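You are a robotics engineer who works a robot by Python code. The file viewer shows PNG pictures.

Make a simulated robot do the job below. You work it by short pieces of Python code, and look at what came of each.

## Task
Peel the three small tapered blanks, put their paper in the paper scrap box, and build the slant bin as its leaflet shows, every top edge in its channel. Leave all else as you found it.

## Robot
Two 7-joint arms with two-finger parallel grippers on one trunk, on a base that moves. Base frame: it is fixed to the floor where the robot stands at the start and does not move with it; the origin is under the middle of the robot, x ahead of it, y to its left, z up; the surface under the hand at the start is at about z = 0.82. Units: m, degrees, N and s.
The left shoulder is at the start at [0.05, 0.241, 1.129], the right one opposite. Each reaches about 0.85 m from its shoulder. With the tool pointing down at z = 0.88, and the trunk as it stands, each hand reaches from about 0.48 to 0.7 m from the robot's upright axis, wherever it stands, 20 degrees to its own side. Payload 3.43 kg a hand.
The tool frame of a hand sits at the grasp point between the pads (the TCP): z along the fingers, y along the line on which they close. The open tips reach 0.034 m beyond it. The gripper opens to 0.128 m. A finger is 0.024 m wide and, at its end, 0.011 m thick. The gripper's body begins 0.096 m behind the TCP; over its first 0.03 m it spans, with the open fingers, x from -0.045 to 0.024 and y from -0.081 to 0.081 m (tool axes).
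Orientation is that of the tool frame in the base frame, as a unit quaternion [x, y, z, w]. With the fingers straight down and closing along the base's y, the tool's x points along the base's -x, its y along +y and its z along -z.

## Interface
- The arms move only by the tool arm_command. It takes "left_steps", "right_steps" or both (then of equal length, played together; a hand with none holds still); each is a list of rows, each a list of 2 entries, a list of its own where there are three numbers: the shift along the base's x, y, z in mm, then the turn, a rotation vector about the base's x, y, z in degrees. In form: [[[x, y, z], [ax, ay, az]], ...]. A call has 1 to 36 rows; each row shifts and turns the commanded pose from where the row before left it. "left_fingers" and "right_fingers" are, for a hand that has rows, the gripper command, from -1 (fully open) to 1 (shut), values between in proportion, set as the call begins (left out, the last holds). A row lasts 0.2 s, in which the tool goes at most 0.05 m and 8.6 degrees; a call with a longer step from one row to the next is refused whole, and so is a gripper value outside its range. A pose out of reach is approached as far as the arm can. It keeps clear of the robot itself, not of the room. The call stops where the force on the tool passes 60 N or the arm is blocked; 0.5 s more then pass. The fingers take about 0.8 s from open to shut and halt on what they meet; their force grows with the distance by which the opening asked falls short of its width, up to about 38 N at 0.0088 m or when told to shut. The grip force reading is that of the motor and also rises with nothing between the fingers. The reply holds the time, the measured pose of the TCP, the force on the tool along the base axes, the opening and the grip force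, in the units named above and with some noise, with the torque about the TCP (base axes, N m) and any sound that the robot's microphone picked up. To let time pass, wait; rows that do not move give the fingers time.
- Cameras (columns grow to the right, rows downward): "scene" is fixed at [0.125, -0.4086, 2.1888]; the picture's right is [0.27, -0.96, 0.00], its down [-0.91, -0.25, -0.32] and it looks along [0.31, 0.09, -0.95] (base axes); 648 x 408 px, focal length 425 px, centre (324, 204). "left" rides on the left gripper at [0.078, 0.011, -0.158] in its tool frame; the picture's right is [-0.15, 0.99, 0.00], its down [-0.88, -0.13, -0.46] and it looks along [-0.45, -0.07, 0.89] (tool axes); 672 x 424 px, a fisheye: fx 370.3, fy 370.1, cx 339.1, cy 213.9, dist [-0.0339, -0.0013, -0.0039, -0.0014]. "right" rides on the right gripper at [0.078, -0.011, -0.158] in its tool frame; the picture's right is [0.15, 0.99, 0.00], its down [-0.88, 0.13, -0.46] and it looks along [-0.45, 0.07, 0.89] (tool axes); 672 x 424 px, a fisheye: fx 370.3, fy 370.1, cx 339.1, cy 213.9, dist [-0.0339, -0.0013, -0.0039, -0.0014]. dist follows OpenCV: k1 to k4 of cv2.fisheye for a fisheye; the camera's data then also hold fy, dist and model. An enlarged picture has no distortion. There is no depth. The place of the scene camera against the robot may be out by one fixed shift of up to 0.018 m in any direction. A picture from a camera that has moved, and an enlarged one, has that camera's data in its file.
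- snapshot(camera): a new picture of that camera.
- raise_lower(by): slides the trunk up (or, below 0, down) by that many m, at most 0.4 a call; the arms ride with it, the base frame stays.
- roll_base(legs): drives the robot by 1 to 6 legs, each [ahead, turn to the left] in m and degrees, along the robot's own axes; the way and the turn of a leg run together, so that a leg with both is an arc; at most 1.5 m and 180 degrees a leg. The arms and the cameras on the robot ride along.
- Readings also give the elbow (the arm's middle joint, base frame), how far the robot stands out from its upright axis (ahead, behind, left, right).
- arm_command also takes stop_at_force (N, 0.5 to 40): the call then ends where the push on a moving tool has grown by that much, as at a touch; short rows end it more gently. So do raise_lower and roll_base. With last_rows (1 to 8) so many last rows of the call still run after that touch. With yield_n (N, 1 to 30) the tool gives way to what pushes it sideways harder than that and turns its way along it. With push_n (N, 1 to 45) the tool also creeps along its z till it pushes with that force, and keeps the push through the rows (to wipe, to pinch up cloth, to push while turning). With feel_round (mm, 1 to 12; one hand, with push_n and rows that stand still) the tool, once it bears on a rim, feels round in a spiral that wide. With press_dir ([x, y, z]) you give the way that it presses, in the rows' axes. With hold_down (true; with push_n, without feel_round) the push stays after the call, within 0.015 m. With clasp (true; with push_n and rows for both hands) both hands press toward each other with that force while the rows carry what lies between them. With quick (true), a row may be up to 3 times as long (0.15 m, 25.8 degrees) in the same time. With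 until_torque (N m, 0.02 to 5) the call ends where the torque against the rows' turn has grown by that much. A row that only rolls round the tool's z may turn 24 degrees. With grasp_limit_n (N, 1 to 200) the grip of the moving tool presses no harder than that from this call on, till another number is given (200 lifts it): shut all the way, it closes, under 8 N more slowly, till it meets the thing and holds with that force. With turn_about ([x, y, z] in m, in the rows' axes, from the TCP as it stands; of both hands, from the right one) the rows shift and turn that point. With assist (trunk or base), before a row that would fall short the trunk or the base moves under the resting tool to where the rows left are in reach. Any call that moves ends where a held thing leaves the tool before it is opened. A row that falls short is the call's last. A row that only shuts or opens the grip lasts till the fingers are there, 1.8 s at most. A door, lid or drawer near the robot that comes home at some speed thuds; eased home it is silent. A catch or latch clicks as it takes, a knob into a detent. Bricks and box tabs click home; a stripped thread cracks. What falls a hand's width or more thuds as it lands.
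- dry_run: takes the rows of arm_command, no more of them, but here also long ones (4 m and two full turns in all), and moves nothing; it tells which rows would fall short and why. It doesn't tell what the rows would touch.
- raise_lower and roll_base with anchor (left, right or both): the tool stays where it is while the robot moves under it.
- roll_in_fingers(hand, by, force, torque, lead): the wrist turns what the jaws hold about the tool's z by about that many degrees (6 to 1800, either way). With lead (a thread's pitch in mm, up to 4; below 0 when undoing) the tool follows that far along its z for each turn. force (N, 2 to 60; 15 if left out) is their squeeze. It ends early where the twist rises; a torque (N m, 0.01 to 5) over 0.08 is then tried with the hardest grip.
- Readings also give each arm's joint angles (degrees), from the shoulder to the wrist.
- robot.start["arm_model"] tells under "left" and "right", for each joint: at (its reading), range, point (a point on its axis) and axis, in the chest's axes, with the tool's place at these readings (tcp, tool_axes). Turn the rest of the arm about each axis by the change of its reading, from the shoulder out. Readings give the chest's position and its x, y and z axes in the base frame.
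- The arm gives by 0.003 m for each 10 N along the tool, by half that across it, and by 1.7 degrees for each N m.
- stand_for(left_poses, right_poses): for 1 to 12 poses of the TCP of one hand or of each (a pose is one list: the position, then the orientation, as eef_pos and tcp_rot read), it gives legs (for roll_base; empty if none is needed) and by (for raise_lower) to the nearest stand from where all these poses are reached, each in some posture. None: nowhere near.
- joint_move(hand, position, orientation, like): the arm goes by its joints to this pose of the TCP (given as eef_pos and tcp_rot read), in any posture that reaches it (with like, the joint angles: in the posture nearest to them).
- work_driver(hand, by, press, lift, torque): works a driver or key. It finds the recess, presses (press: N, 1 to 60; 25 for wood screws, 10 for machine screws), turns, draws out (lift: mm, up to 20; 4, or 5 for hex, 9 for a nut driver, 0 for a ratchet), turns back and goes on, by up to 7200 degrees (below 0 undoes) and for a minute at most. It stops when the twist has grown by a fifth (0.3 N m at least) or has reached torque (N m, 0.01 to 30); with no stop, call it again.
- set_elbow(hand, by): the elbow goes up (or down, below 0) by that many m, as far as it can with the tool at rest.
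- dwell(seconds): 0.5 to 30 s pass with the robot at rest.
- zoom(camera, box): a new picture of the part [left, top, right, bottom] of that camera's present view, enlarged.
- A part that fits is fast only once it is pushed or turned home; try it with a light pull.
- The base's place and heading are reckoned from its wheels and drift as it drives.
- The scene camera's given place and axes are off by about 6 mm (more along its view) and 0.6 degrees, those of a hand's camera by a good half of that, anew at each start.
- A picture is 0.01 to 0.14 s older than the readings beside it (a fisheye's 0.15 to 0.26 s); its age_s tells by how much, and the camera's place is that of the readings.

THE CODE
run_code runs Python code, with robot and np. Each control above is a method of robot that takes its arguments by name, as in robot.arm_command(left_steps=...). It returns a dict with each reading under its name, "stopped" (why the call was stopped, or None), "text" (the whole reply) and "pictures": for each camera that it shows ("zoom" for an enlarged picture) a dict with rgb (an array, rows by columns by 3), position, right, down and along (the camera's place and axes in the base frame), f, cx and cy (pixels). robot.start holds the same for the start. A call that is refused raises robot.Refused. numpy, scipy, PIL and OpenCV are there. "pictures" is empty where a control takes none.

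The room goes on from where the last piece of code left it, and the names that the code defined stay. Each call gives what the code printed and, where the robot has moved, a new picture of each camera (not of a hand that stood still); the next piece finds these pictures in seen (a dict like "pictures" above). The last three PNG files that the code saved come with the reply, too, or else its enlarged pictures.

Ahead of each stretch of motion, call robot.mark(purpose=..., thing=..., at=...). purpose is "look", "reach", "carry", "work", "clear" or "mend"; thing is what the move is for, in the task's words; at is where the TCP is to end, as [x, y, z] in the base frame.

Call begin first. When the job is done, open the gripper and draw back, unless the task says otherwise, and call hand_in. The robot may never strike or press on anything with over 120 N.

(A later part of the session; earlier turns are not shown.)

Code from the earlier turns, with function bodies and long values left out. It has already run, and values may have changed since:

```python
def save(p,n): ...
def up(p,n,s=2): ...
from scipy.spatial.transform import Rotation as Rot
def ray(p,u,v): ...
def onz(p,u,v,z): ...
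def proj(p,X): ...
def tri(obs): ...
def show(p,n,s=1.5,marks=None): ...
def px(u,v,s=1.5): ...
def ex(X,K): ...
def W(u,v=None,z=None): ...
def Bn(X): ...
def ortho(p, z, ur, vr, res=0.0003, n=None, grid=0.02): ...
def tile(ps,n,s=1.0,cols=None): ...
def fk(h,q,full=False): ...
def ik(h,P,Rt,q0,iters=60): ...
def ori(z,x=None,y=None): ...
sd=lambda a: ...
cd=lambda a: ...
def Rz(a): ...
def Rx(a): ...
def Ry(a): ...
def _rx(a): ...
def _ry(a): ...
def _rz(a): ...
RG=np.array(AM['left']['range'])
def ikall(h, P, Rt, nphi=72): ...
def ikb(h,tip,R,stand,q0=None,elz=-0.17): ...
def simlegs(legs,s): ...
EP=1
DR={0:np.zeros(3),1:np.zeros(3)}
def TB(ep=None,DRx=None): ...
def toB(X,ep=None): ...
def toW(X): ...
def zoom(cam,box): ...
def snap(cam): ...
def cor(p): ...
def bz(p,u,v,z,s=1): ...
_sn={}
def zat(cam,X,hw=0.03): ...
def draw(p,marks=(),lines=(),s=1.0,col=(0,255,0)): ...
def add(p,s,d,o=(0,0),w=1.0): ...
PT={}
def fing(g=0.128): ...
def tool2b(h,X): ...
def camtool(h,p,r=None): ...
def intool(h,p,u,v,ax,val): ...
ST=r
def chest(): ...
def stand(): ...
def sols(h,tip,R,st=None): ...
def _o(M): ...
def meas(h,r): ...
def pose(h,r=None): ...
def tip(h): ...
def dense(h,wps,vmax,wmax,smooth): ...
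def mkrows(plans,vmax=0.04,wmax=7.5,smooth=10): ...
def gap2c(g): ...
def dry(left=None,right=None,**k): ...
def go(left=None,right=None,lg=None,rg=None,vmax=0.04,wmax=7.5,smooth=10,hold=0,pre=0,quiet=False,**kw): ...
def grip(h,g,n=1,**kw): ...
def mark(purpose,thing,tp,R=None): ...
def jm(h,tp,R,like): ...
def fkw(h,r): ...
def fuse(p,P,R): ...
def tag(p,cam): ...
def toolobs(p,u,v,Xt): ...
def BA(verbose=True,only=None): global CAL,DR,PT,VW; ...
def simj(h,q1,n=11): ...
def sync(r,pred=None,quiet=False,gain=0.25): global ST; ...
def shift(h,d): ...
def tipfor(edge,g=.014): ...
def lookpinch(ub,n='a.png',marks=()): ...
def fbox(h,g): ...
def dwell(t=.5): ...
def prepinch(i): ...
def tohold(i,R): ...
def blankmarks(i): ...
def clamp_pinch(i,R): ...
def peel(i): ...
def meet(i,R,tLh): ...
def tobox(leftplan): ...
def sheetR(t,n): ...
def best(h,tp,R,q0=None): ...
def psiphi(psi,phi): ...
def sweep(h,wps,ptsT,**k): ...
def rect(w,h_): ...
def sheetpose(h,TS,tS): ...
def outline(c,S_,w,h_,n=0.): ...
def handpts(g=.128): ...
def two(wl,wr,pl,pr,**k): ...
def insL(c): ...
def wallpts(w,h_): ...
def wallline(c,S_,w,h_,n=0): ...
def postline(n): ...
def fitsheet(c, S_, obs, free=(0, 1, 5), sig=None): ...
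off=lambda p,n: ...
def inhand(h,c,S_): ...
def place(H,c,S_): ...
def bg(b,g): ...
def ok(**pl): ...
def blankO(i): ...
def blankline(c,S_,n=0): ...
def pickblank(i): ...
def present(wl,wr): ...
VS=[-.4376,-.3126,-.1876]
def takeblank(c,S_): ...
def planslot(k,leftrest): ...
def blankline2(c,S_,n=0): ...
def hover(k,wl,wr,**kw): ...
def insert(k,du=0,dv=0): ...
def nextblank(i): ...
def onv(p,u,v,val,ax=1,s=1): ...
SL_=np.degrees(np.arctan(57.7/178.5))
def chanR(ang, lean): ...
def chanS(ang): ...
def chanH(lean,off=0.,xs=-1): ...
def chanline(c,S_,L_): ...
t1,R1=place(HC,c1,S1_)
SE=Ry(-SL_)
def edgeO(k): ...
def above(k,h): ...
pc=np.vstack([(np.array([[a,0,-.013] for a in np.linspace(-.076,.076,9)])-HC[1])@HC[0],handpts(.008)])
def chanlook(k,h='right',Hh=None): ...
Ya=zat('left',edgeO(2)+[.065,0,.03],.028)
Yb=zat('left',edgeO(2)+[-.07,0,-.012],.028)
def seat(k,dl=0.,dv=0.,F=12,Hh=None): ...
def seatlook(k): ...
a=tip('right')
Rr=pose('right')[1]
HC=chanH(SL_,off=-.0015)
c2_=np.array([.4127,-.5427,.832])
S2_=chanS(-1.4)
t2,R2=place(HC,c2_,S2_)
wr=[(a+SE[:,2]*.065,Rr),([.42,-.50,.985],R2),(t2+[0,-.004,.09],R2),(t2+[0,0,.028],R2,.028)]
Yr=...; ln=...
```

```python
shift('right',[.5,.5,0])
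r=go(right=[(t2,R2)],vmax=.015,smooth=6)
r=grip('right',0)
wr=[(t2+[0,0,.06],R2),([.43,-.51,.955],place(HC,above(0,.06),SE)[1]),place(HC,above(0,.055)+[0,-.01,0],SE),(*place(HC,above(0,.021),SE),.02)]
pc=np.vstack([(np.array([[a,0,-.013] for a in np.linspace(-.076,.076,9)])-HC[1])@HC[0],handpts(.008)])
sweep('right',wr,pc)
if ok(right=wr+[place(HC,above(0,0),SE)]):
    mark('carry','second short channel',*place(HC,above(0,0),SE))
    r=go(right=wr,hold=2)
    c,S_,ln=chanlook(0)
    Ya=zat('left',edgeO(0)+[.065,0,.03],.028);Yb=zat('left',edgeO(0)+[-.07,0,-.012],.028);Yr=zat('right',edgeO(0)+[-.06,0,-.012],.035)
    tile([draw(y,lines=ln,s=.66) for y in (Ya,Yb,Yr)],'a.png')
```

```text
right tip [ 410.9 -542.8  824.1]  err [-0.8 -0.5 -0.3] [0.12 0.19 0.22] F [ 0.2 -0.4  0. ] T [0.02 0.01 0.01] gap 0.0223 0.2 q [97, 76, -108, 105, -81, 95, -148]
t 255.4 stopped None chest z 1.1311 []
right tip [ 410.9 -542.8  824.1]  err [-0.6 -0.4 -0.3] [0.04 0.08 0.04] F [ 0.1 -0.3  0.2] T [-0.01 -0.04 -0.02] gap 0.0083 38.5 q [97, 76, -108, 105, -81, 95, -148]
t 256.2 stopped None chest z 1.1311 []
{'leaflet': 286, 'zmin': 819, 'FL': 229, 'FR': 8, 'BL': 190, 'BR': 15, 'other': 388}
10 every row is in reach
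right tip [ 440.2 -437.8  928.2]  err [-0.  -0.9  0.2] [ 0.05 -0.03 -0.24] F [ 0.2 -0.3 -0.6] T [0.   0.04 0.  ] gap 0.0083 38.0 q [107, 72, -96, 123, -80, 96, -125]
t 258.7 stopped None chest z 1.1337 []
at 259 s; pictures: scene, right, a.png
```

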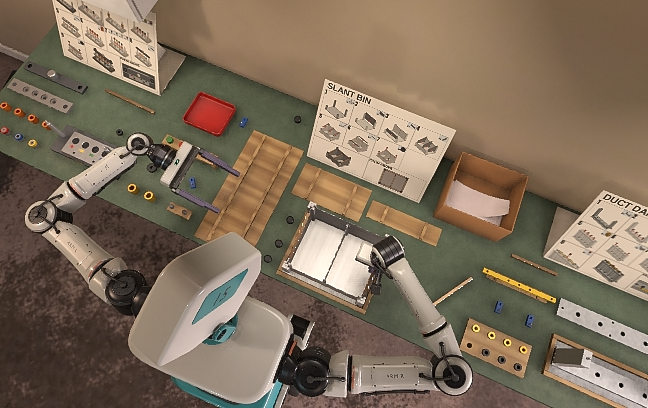

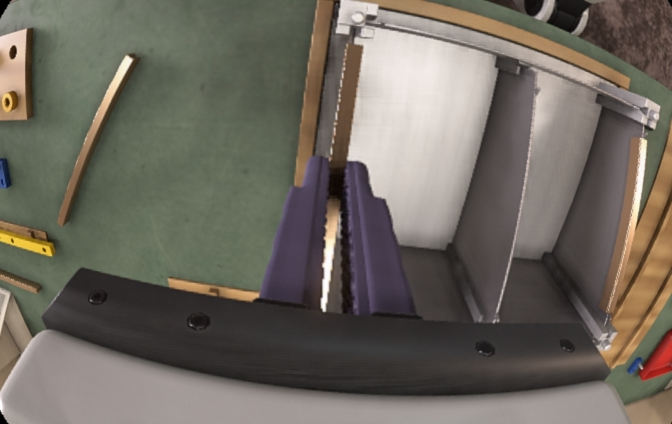

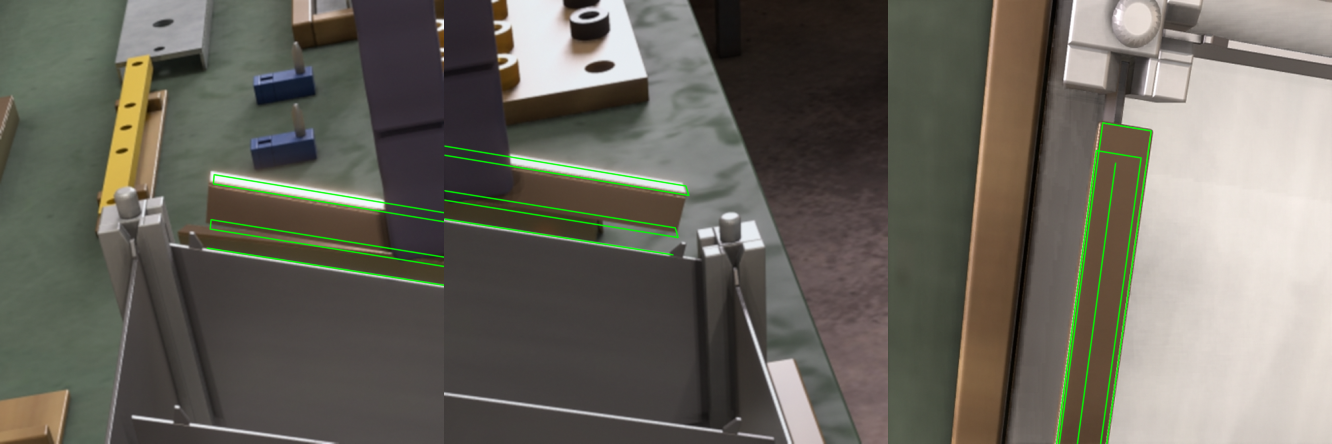

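```python
r=seat(0,dl=0,dv=-.0005);seatlook(0)
```

```text
right tip [ 447.8 -438.   904.2]  err [-1.5  0.4  3.1] [-0.04 -0.   -0.1 ] F [-4.   0.6  7.6] T [ 0.01  0.05 -0.04] gap 0.0083 37.9 q [104, 71, -97, 122, -83, 93, -126]
t 260.5 stopped None chest z 1.1331 ['heard: snap']
height over seat [-0.1 -0.4 -4.1]
at 261 s; pictures: scene, right, a.png
```

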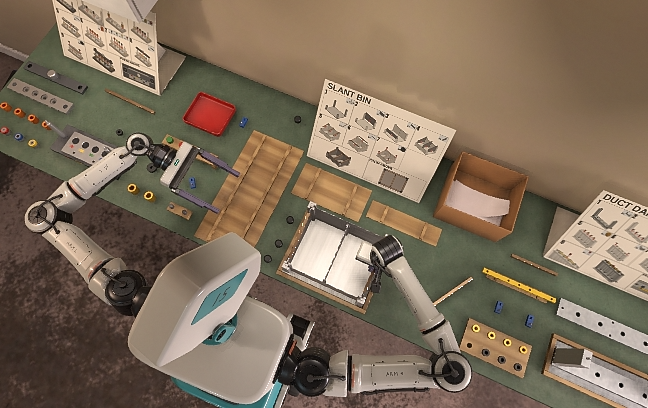

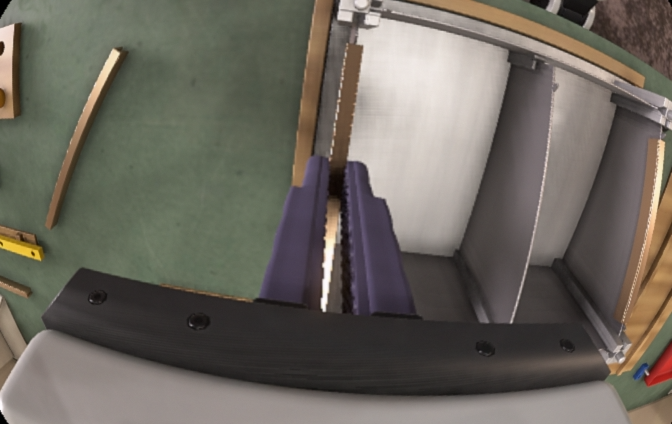

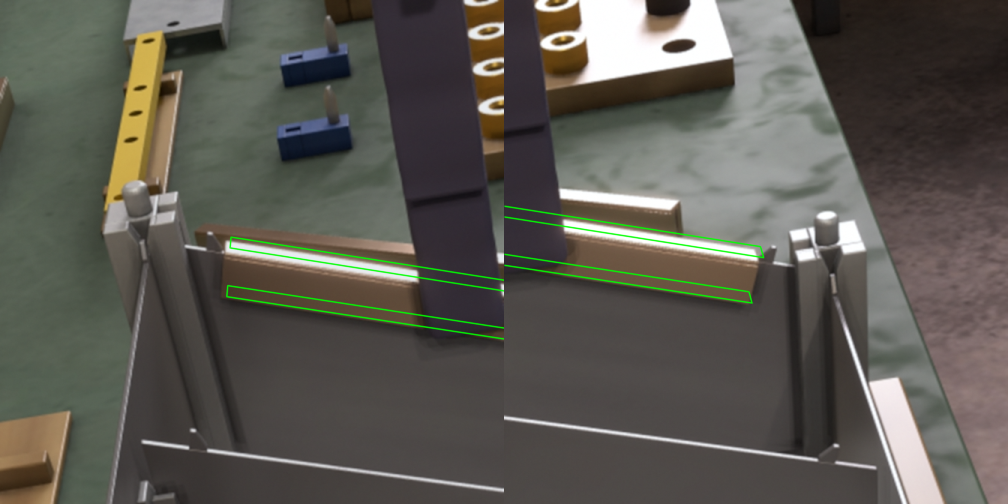

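```python
Ya=zat('scene',[.685,-.90,.834],.065);Yb=zat('scene',[.667,.607,.834],.085)
tile([draw(Ya),draw(Yb)],'a.png')
```

```text
at 261 s; pictures: a.png
```

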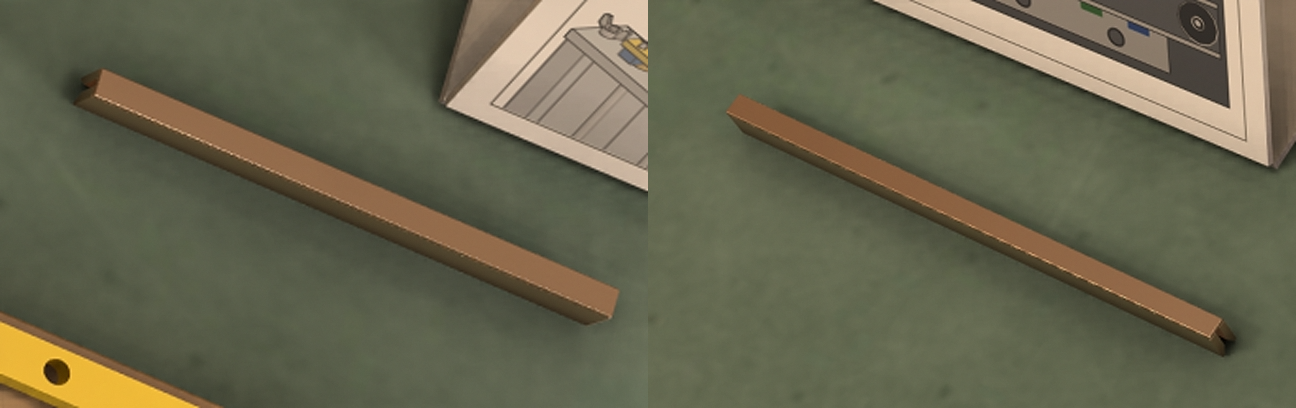

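```python
import inspect
print('S3',[bz(Ya,u,v,.834) for u,v in ((103,69),(94,95),(619,291),(611,319))])
print('L2',[bz(Yb,u-648,v,.834) for u,v in ((739,95),(727,113),(1222,319),(1212,337))])
print('duct leaflet corner',bz(Ya,441,103,.82))
print(stand())
Sc=snap('scene');tile([Sc],'a.png',2.4)
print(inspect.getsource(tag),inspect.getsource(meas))
print(ST['text'])
```

```text
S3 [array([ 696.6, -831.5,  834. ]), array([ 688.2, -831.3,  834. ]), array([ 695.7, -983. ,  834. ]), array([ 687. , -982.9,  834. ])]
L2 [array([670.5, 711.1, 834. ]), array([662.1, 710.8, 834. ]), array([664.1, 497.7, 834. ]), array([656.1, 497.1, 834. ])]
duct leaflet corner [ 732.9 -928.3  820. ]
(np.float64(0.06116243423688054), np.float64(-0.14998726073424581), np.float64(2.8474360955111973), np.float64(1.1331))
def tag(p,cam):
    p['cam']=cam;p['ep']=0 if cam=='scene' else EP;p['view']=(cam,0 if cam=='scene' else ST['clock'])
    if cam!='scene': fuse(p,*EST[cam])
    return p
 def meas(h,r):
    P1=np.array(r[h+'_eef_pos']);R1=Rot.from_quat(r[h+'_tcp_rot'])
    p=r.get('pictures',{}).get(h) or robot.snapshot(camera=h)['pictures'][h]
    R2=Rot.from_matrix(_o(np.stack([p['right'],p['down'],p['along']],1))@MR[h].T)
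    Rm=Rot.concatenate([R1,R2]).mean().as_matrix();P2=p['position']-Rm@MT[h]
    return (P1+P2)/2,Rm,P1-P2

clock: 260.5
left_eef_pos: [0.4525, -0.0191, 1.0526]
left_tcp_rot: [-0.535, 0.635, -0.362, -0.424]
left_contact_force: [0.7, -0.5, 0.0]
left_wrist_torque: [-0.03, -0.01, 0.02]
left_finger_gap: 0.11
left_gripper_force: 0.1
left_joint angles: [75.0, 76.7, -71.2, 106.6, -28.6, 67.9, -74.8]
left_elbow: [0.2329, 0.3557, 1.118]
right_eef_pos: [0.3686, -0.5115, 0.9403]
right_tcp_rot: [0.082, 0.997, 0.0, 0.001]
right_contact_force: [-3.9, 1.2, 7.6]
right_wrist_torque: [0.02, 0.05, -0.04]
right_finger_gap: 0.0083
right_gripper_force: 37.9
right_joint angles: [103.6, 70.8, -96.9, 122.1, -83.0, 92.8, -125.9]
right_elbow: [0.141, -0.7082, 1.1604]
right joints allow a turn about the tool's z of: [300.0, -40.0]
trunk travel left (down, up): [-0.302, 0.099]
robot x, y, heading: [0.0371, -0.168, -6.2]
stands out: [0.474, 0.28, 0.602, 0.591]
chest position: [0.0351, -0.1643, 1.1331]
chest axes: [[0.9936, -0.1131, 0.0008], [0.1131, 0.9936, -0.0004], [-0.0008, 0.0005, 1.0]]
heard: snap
at 261 s; pictures: a.png
```

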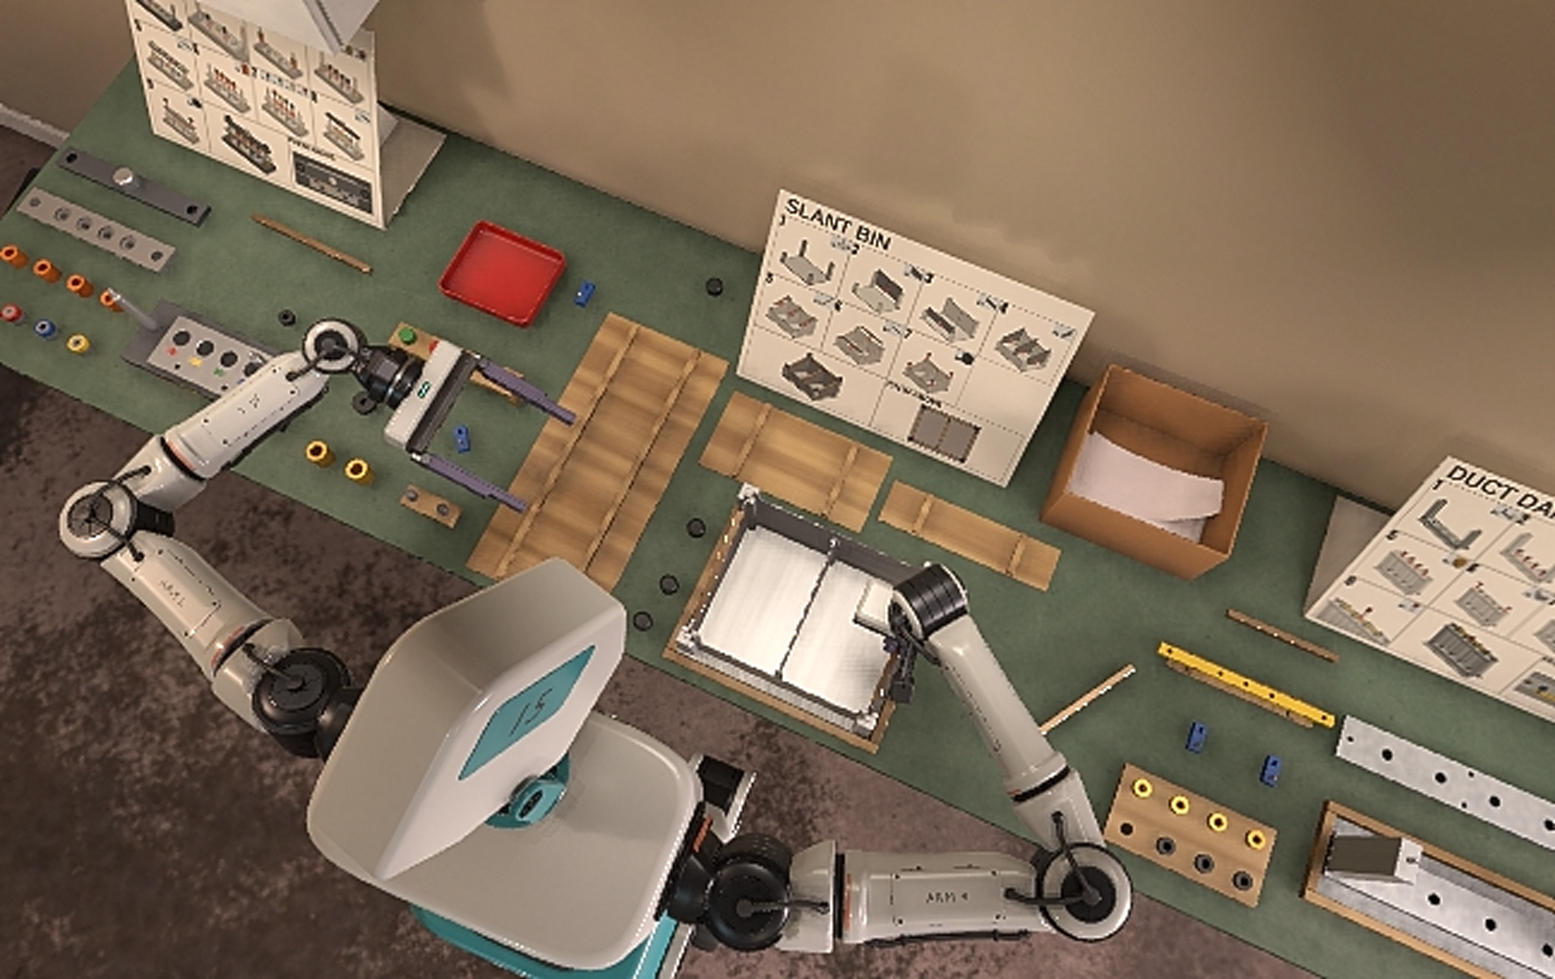

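```python
Y=zoom('scene',[160,270,360,408]);Yr=snap('right');Yl=snap('left')
tile([Y],'a.png',1.6);tile([Yl,Yr],'b.png',1.2)
cL2=np.array([.6632,.6042,.832]);aL2=np.degrees(np.arctan2(213.6,6.2));print(aL2)
for hd in (-22,-30,-38):
  for lean in (30,35,40,45):
    for xs in (1,-1):
        tp,R=place(chanH(-lean,-.024,xs),cL2,chanS(aL2))
        s=sols('left',tp,R,(.061,-.150,hd,1.11))
        if len(s): 
            s=s[s[:,9]>-.13]
            if len(s): b=s[np.argmax(s[:,10])];print(hd,lean,xs,b[:7].round(),b[7:10].round(2),b[10].round())
print(RG)
```

```text
88.33738708164435
-22 30 1 [  61.   70.  -37.   22. -143.   75.   62.] [ 0.16  0.53 -0.04] 20.0
-22 30 -1 [  61.   70.  -37.   22. -143.   75. -118.] [ 0.16  0.53 -0.04] 20.0
-22 35 1 [  62.   77.  -63.   35. -127.   73.   74.] [ 0.13  0.54 -0.03] 33.0
-22 35 -1 [  62.   77.  -63.   35. -127.   73. -106.] [ 0.13  0.54 -0.03] 33.0
-22 40 1 [  81.   79.  -97.   42. -120.   69.   84.] [ 0.13  0.54 -0.02] 40.0
-22 40 -1 [  81.   79.  -97.   42. -120.   69.  -96.] [ 0.13  0.54 -0.02] 40.0
-22 45 1 [  70.   80.  -85.   47. -129.   71.   90.] [ 0.12  0.54 -0.02] 35.0
-22 45 -1 [  70.   80.  -85.   47. -129.   71.  -90.] [ 0.12  0.54 -0.02] 35.0
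-30 30 1 [  15.   80.    2.   30. -136.   75.   62.] [ 0.08  0.55 -0.04] 28.0
-30 30 -1 [  15.   80.    2.   30. -136.   75. -118.] [ 0.08  0.55 -0.04] 28.0
-30 35 1 [ -24.   86.   16.   40. -120.   70.   75.] [ 0.06  0.55 -0.02] 38.0
-30 35 -1 [ -24.   86.   16.   40. -120.   70. -105.] [ 0.06  0.55 -0.02] 38.0
-30 40 1 [  47.   92.  -71.   47. -114.   65.   85.] [0.06 0.55 0.  ] 45.0
-30 40 -1 [  47.   92.  -71.   47. -114.   65.  -95.] [0.06 0.55 0.  ] 45.0
-30 45 1 [ -10.   98.  -30.   52. -107.   59.   96.] [0.07 0.55 0.03] 49.0
-30 45 -1 [ -10.   98.  -30.   52. -107.   59.  -84.] [0.07 0.55 0.03] 49.0
-38 30 1 [ 101.   99. -113.   29. -107.   67.   63.] [ 0.02  0.55 -0.01] 27.0
-38 30 -1 [ 101.   99. -113.   29. -107.   67. -117.] [ 0.02  0.55 -0.01] 27.0
[[ -66.  170.]
 [ -23.  147.]
 [-147.  147.]
 [   2.  144.]
 [-164.  164.]
 [-115.  115.]
 [-172.  172.]]
at 261 s; pictures: a.png, b.png
```

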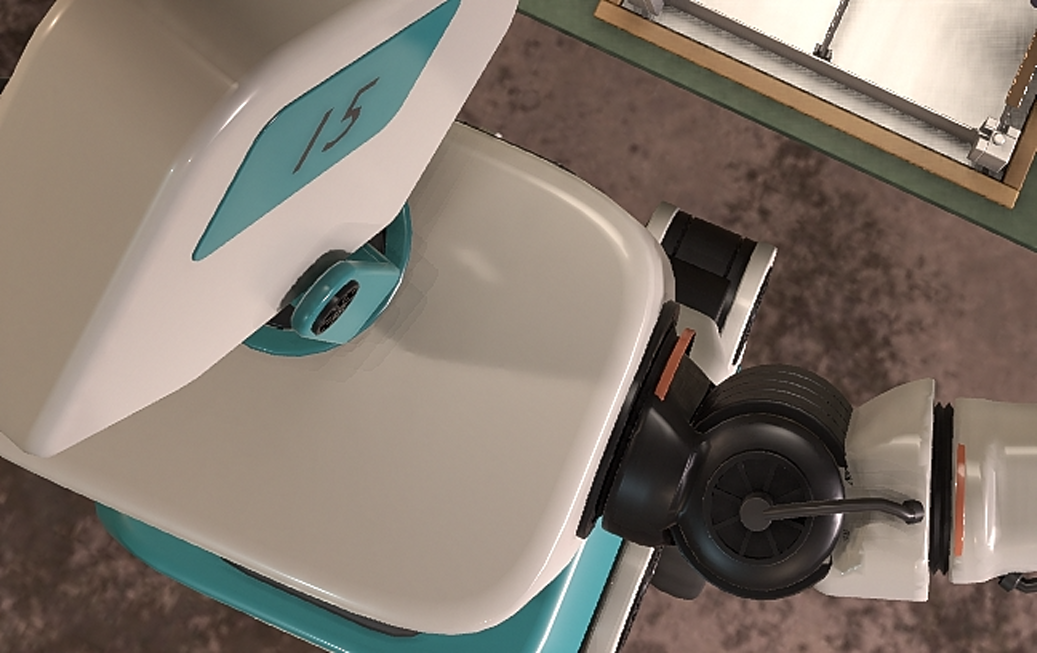

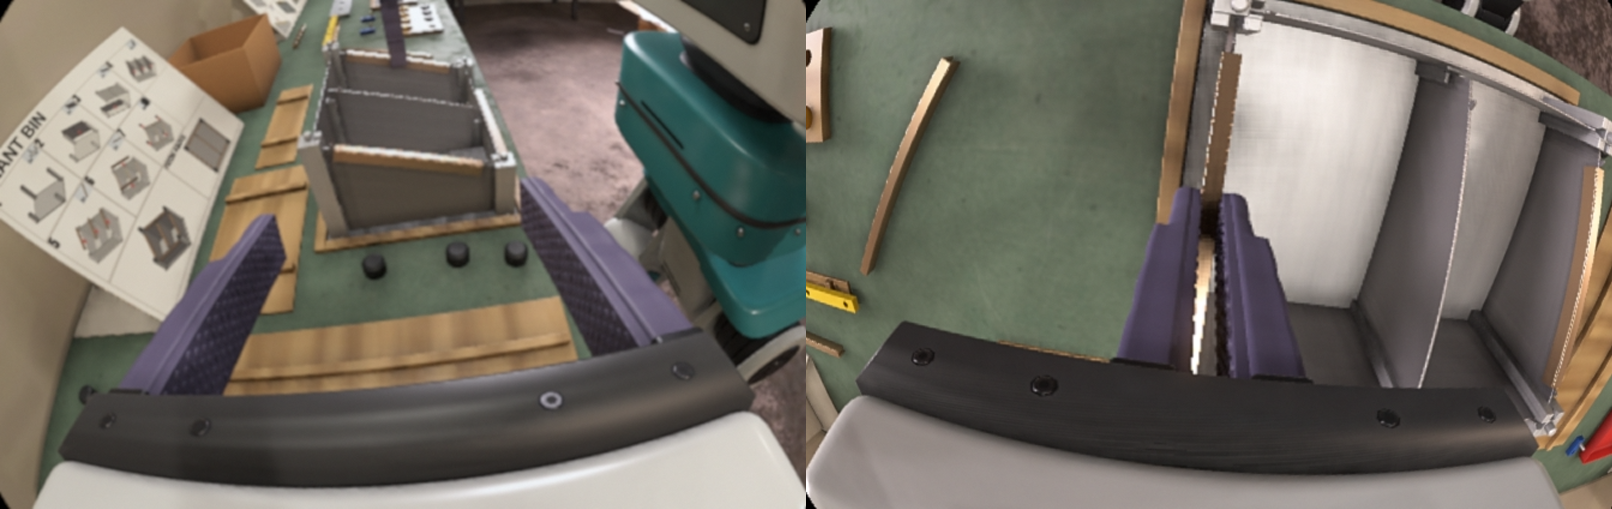

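```python
shift('right',[.4,-.1,-.8])
t0=tip('right');R0=pose('right')[1]
tRp=np.array([.41,-.46,1.05]);RRp=Rz(-35)@ori([0,0,-1],x=[-1,0,0])
wr=[(t0+SE[:,2]*.035,R0,.02),(tRp,RRp)]
print(ok(right=wr))
mark('clear','short channel on the right blank',tRp,RRp)
grip('right',.022)
r=go(right=wr,hold=1)
seatlook(0)
```

```text
9 every row is in reach
True
right tip [ 448.2 -438.1  903.4]  err [-0.1  0.2  3.3] [-0.01 -0.03 -0.09] F [-0.6 -0.1 -0. ] T [-0.02 -0.    0.02] gap 0.0221 0.0 q [104, 71, -97, 122, -83, 93, -126]
t 261.7 stopped None chest z 1.1329 []
right tip [ 409.9 -460.  1049.9]  err [ 0.   0.4 -0.3] [-0.21  0.24 -0.16] F [-0.4  0.1  0.1] T [0.03 0.   0.01] gap 0.0221 0.1 q [122, 71, -88, 118, -65, 113, -90]
t 263.8 stopped None chest z 1.1325 []
at 264 s; pictures: scene, right, a.png
```

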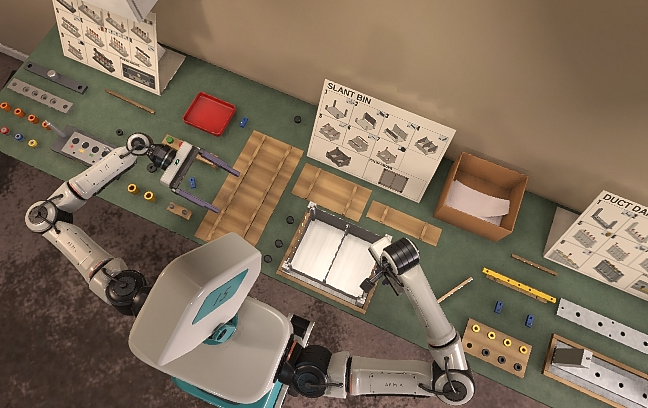

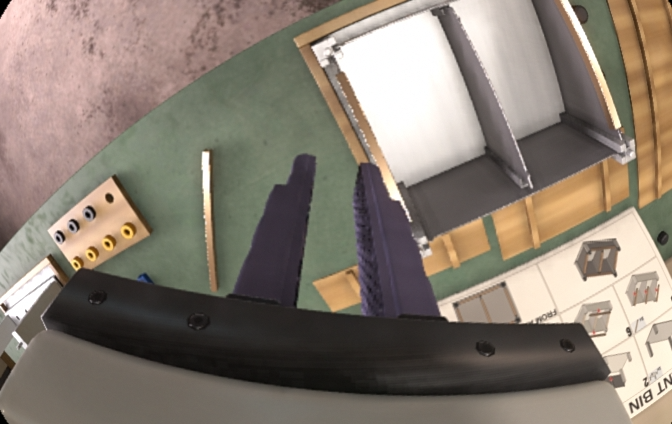

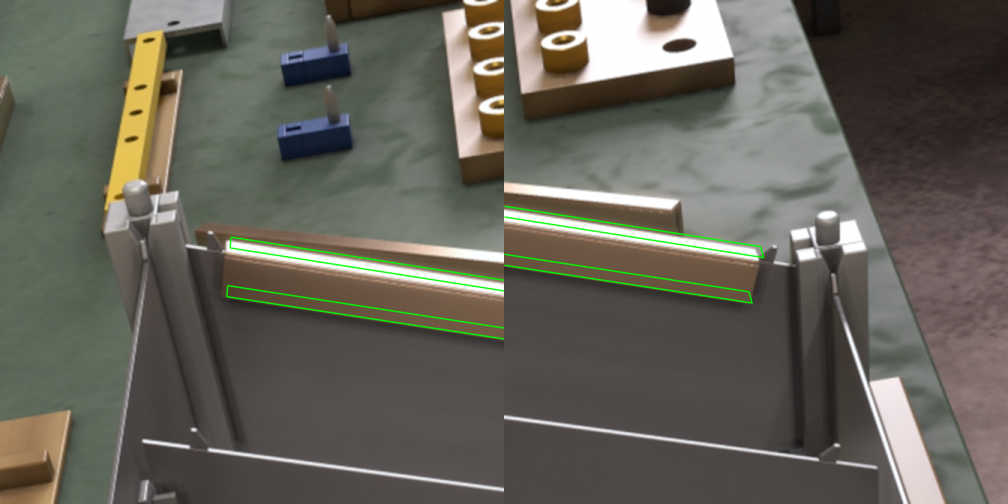

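```python
Yl=snap('left');Y=zoom('left',[470,0,672,330]);tile([Y],'a.png',1.3)
for (u,v) in ((625,40),(617,110),(660,190),(700,260),(735,335)):
    print((u,v),[onv(Yl,u,v,vv,s=1.2) for vv in (0,-.1,-.2,-.3)])
print(bz(zoom('scene',[160,270,360,408]),775,245,.2,1.6))
```

```text
(625, 40) [array([ 336.8,    0. , 1106.3]), array([ 279.9, -100. , 1064.5]), array([ 223. , -200. , 1022.8]), array([ 166.1, -300. ,  981. ])]
(617, 110) [array([ 336.3,    0. , 1067.6]), array([ 279.1, -100. , 1003.6]), array([ 221.9, -200. ,  939.6]), array([ 164.7, -300. ,  875.6])]
(660, 190) [array([ 294.8,    0. , 1009.4]), array([ 213.7, -100. ,  911.8]), array([ 132.6, -200. ,  814.3]), array([  51.4, -300. ,  716.7])]
(700, 260) [array([229.1,   0. , 929.6]), array([ 110.2, -100. ,  786.1]), array([  -8.8, -200. ,  642.6]), array([-127.7, -300. ,  499.1])]
(735, 335) [array([ 92. ,   0. , 762.3]), array([-105.8, -100. ,  522.5]), array([-303.7, -200. ,  282.7]), array([-501.5, -300. ,   42.9])]
[ 261.4 -313.3  200. ]
at 264 s; pictures: a.png
```

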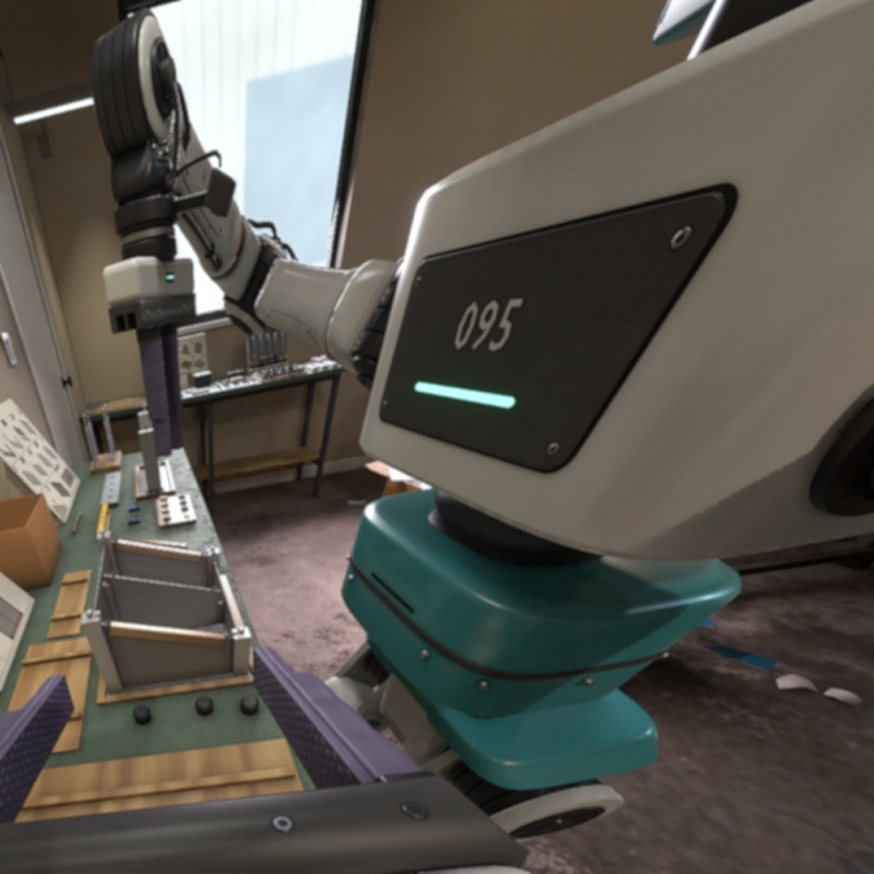

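```python
def drive(legs):
    global EP
    r=robot.roll_base(legs=legs)
    EP+=1;DR[EP]=DR[EP-1].copy();sync(r);_sn.clear();print('stand',np.round(stand(),4));return r
HL2=chanH(-38,-.025,1);SL2=chanS(aL2);tpL,RL2=place(HL2,cL2,SL2)
mark('reach','long channel at the far left',tpL,RL2)
r=drive([[0,-31]])
```

```text
left tip [ 486.8 -199.4 1039.8]  err [  53.3 -233.9   -0.1] [  0.02  -0.3  -31.63] F [-0.3  0.2 -0.3] T [ 0.01 -0.01 -0.03] gap 0.11 0.0 q [75, 77, -71, 107, -29, 68, -75]
right tip [ 197.  -595.5 1049.8]  err [-213.  -135.6   -0.1] [  0.03  -0.02 -31.34] F [ 0.2  0.1 -0.3] T [0.01 0.03 0.01] gap 0.0221 0.1 q [122, 72, -88, 118, -65, 113, -90]
t 265.8 stopped None chest z 1.1325 []
stand [  0.0611  -0.1504 -28.6482   1.1325]
at 266 s; pictures: scene, right, left
```

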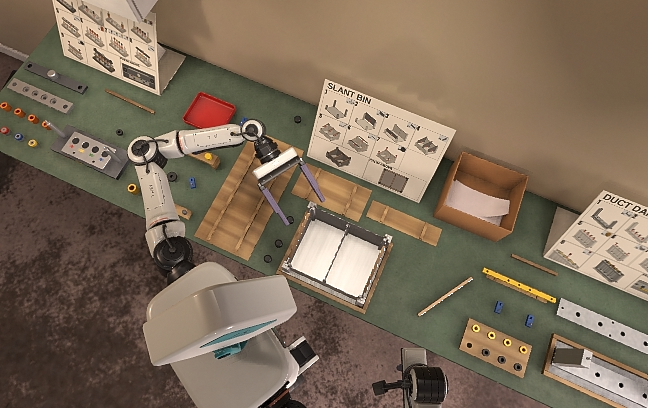

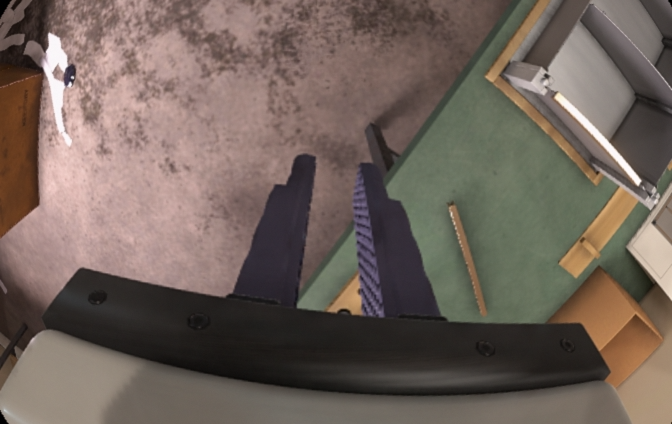

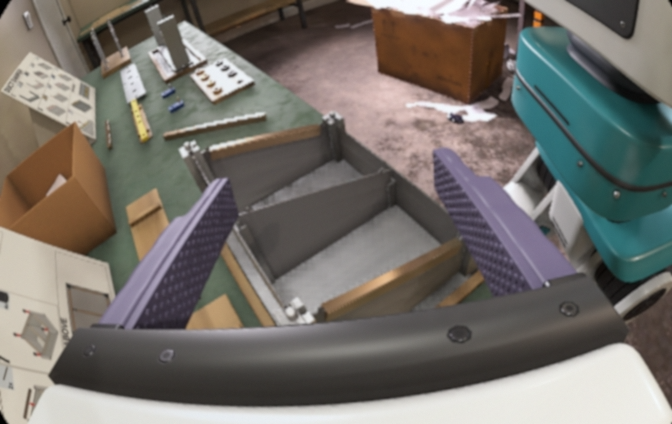

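```python
Yr=snap('right');Yl=snap('left')
print('foot',bz(Yr,372,124,.04),bz(Yr,388,165,.04),'crate',bz(Yr,40,70,0),bz(Yr,40,205,0),bz(Yl,493,103,0),bz(Yl,378,70,0),'white',bz(Yr,60,80,0))
ln=[postline(n) for n in ('FL','FR','BL','BR')]
Ys=[zat('left',PT['sFR'],.025),zat('left',PT['sBR'],.025),zat('left',PT['sBL'],.025),zat('right',PT['sFR'],.025),zat('right',PT['sBR'],.025),zoom('right',[340,100,430,190])]
tile([draw(y,lines=ln,s=.7) for y in Ys],'a.png',cols=3)
print([y['rgb'].shape for y in Ys])
```

```text
foot [ 403.3 -712.    40. ] [ 531.1 -803.1   40. ] crate [ -961.2 -1161.9     0. ] [ -792.1 -1819.1     0. ] [-1067.  -1085.5     0. ] [ -825.2 -1863.6     0. ] white [ -812.3 -1154.2     0. ]
[(672, 672, 3), (672, 672, 3), (672, 672, 3), (672, 672, 3), (672, 672, 3), (672, 672, 3)]
at 266 s; pictures: a.png
```

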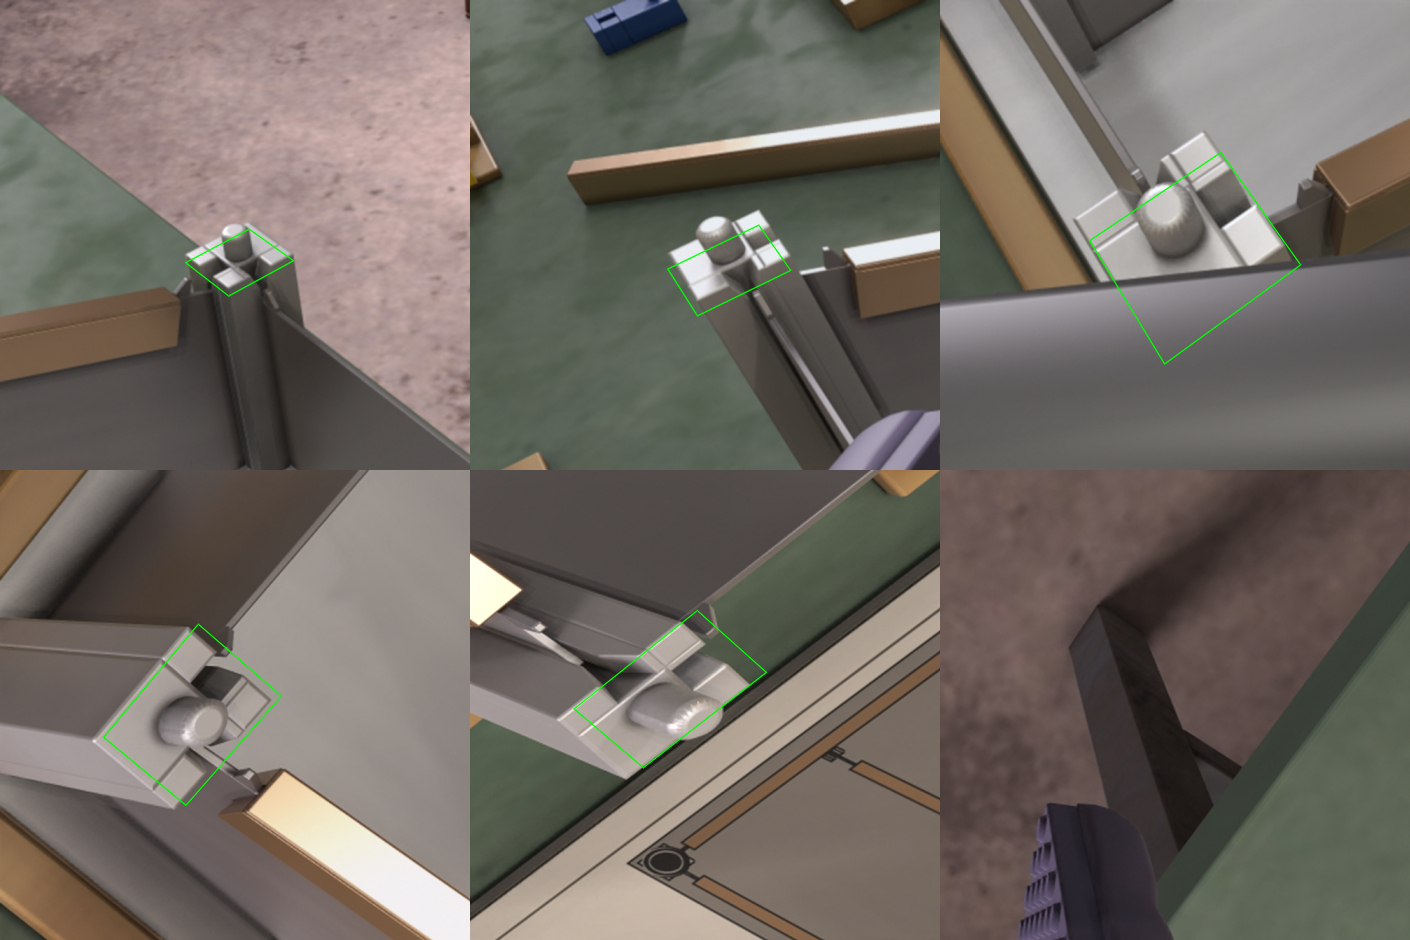

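```python
print('other leaflet',bz(Sc,385,226,.82,2.4),bz(Sc,155,140,.82,2.4),'tray',bz(Sc,440,285,.84,2.4),bz(Sc,525,325,.84,2.4))
def RA(az,lean): return ori([cd(az)*sd(lean),sd(az)*sd(lean),-cd(lean)],x=[cd(az),sd(az),0]) if lean<89 else None   # camera on top, pointing toward azimuth az
hvL=tpL+np.array([0,-.012,.055])
wl=[((.56,.02,1.03),RA(-55,42)),((.64,.36,.97),RA(30,30)),(hvL,RL2)]
print(ok(left=wl));sweep('left',wl,handpts(.04))
T,Q=dense('left',wl,.04,7.5,10);Rr_=Rot.from_quat(Q[::10]).as_matrix();X=(T[::10,None]+np.einsum('nij,mj->nmi',Rr_,handpts(.04))).reshape(-1,3)
m=X[:,1]>.45;print('other leaflet clearance',(.73+.52*(X[m,2]-.82)-X[m,0]).min())
```

```text
other leaflet [739.6 526.9 820. ] [722.7 939.1 820. ] tray [678.6 386.7 840. ] [673.1 239.9 840. ]
31 every row is in reach
True
{'leaflet': 208, 'zmin': 883, 'FL': 171, 'FR': 294, 'BL': 76, 'BR': 227, 'other': 490}
other leaflet clearance 0.07225566091552438
at 266 s; pictures: scene
```

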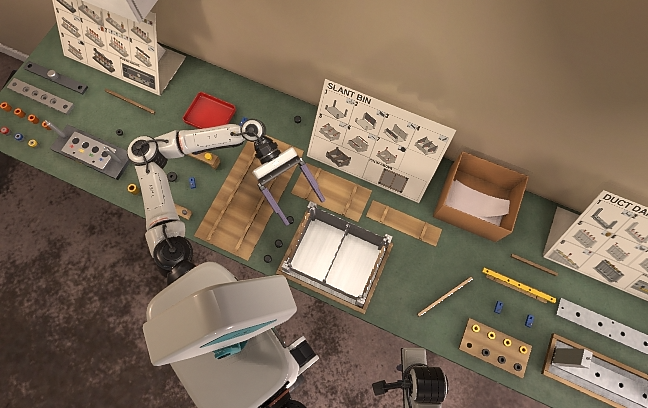

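```python
mark('reach','long channel at the far left',hvL,RL2)
r=go(left=wl,lg=.034,hold=2)
ln=chanline(cL2,SL2,.2136)
Ys=[zat('left',cL2+SL2[:,0]*.1068,.025),zat('left',cL2-SL2[:,0]*.1068,.025),zat('left',cL2,.06)]
tile([draw(y,lines=ln,s=.75) for y in Ys],'a.png')
```

```text
left tip [662.6 567.2 882.9]  err [ 0.8 -0.2 -0. ] [0.03 0.04 0.18] F [-0.4  0.3 -0.1] T [-0.03 -0.    0.01] gap 0.0341 0.1 q [13, 96, -34, 50, -110, 70, 84]
t 272.5 stopped None chest z 1.132 []
at 273 s; pictures: scene, left, a.png
```

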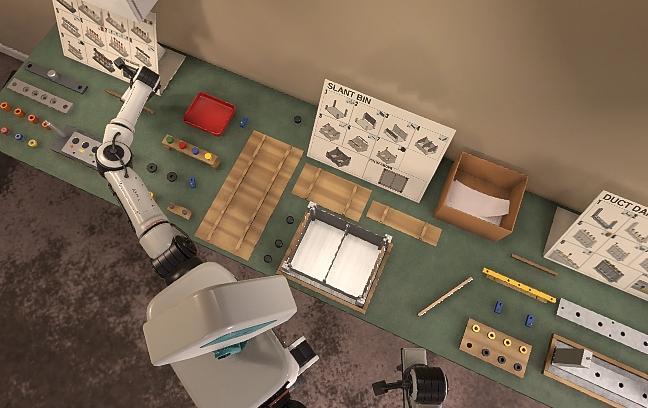

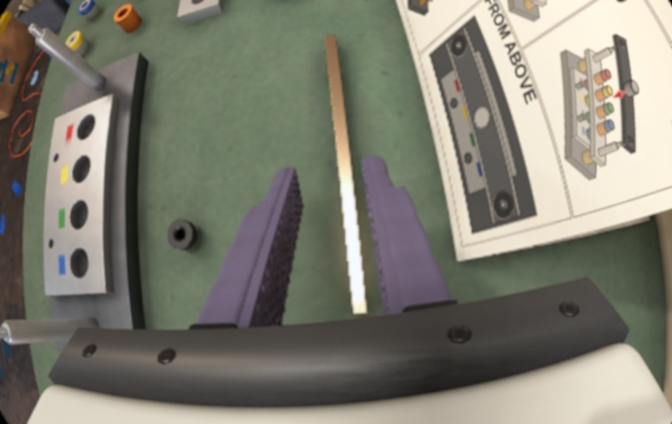

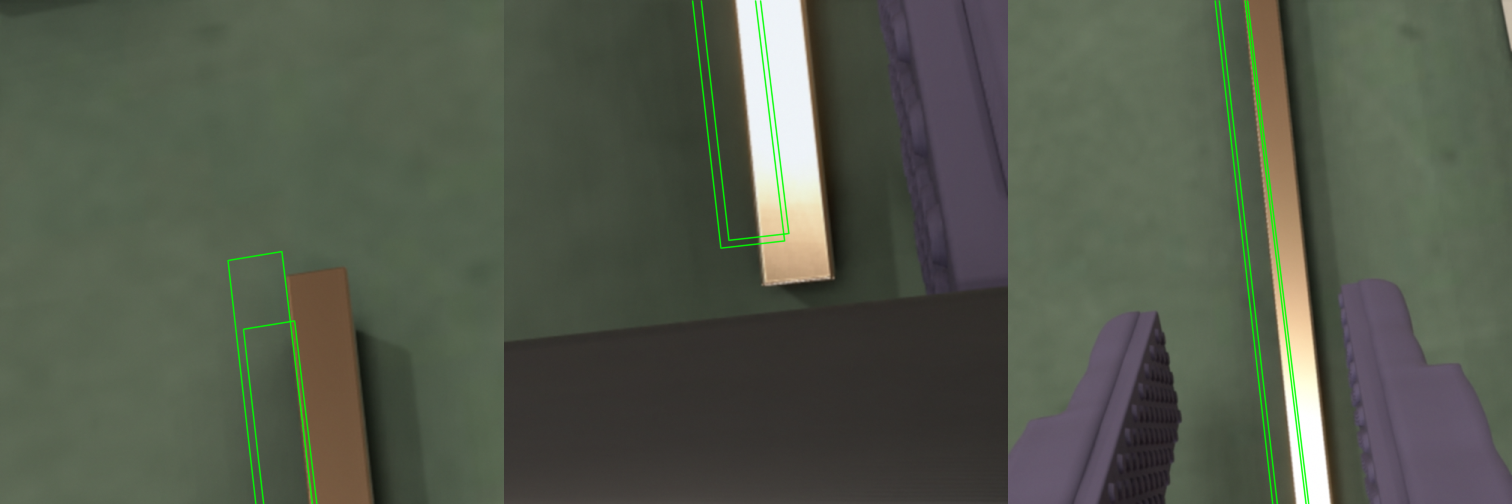

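```python
e=[bz(Ys[0],288,276,.834,.75),bz(Ys[0],345,267,.834,.75),bz(Ys[1],762-504,284,.834,.75),bz(Ys[1],833-504,277,.834,.75)]
print(e);a=(e[0]+e[1])/2000;b=(e[2]+e[3])/2000;print(np.linalg.norm(a-b))
cL2=np.r_[((a+b)/2)[:2],.832];aL2=np.degrees(np.arctan2(*(a-b)[1::-1]));print(cL2,aL2)
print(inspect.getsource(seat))
for n in ('LOG',): print(type(globals()[n]))
tile([draw(y,lines=chanline(cL2,chanS(aL2),.2136),s=.75) for y in Ys],'a.png')
```

```text
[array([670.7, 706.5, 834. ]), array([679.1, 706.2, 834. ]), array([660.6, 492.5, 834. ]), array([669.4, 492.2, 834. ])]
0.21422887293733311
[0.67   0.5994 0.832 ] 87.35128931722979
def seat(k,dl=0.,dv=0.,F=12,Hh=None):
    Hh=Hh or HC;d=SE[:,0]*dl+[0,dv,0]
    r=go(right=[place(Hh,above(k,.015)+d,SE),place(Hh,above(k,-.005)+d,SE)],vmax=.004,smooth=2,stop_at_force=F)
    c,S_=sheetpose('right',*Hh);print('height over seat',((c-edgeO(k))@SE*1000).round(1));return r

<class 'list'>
at 273 s; pictures: a.png
```

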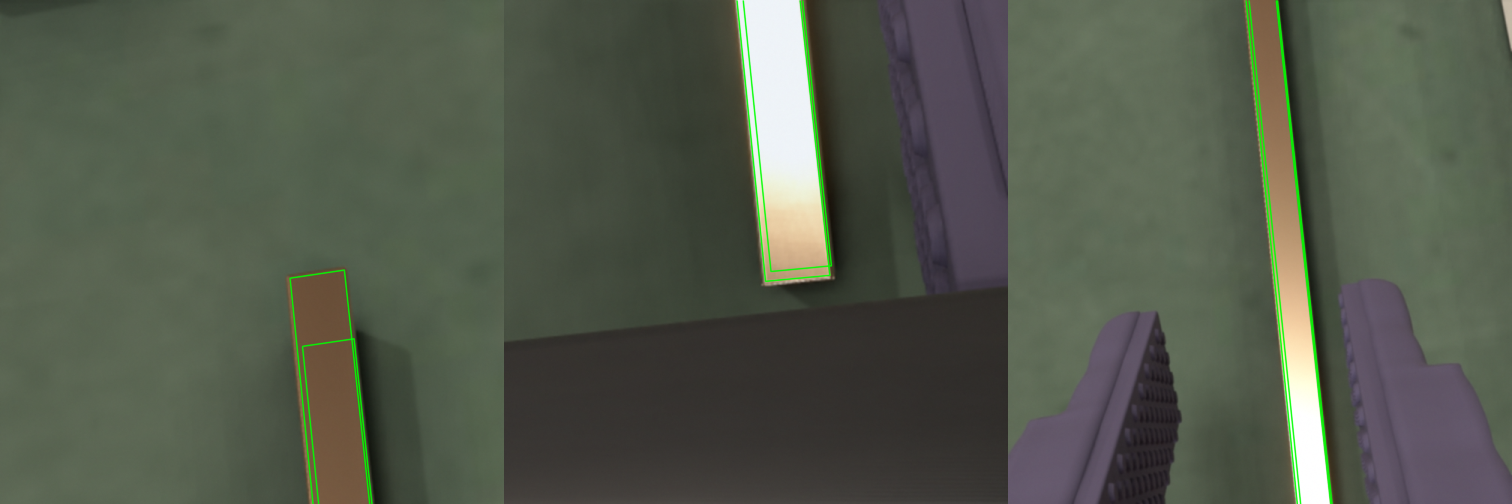

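```python
HL2=chanH(-38,-.020,1);SL2=chanS(aL2);tpL,RL2=place(HL2,cL2,SL2)
mark('reach','long channel at the far left',tpL,RL2)
r=go(left=[(tpL+[0,0,.022],RL2,.02),(tpL,RL2,.010)],smooth=6,hold=1)
Ys=[zat('left',cL2+SL2[:,0]*.1068,.025),zat('left',tpL,.035)]
tile([draw(y,lines=chanline(cL2,SL2,.2136),marks=[tip('left')],s=.75) for y in Ys],'a.png')
```

```text
left tip [669.1 579.3 827.9]  err [ 0.3 -0.2  0.2] [-0.02 -0.03 -0.17] F [-0.1 -0.7 -0.5] T [-0.04  0.03  0.01] gap 0.0341 0.0 q [15, 86, -30, 41, -120, 66, 80]
t 274.1 stopped None chest z 1.132 []
at 274 s; pictures: scene, left, a.png
```

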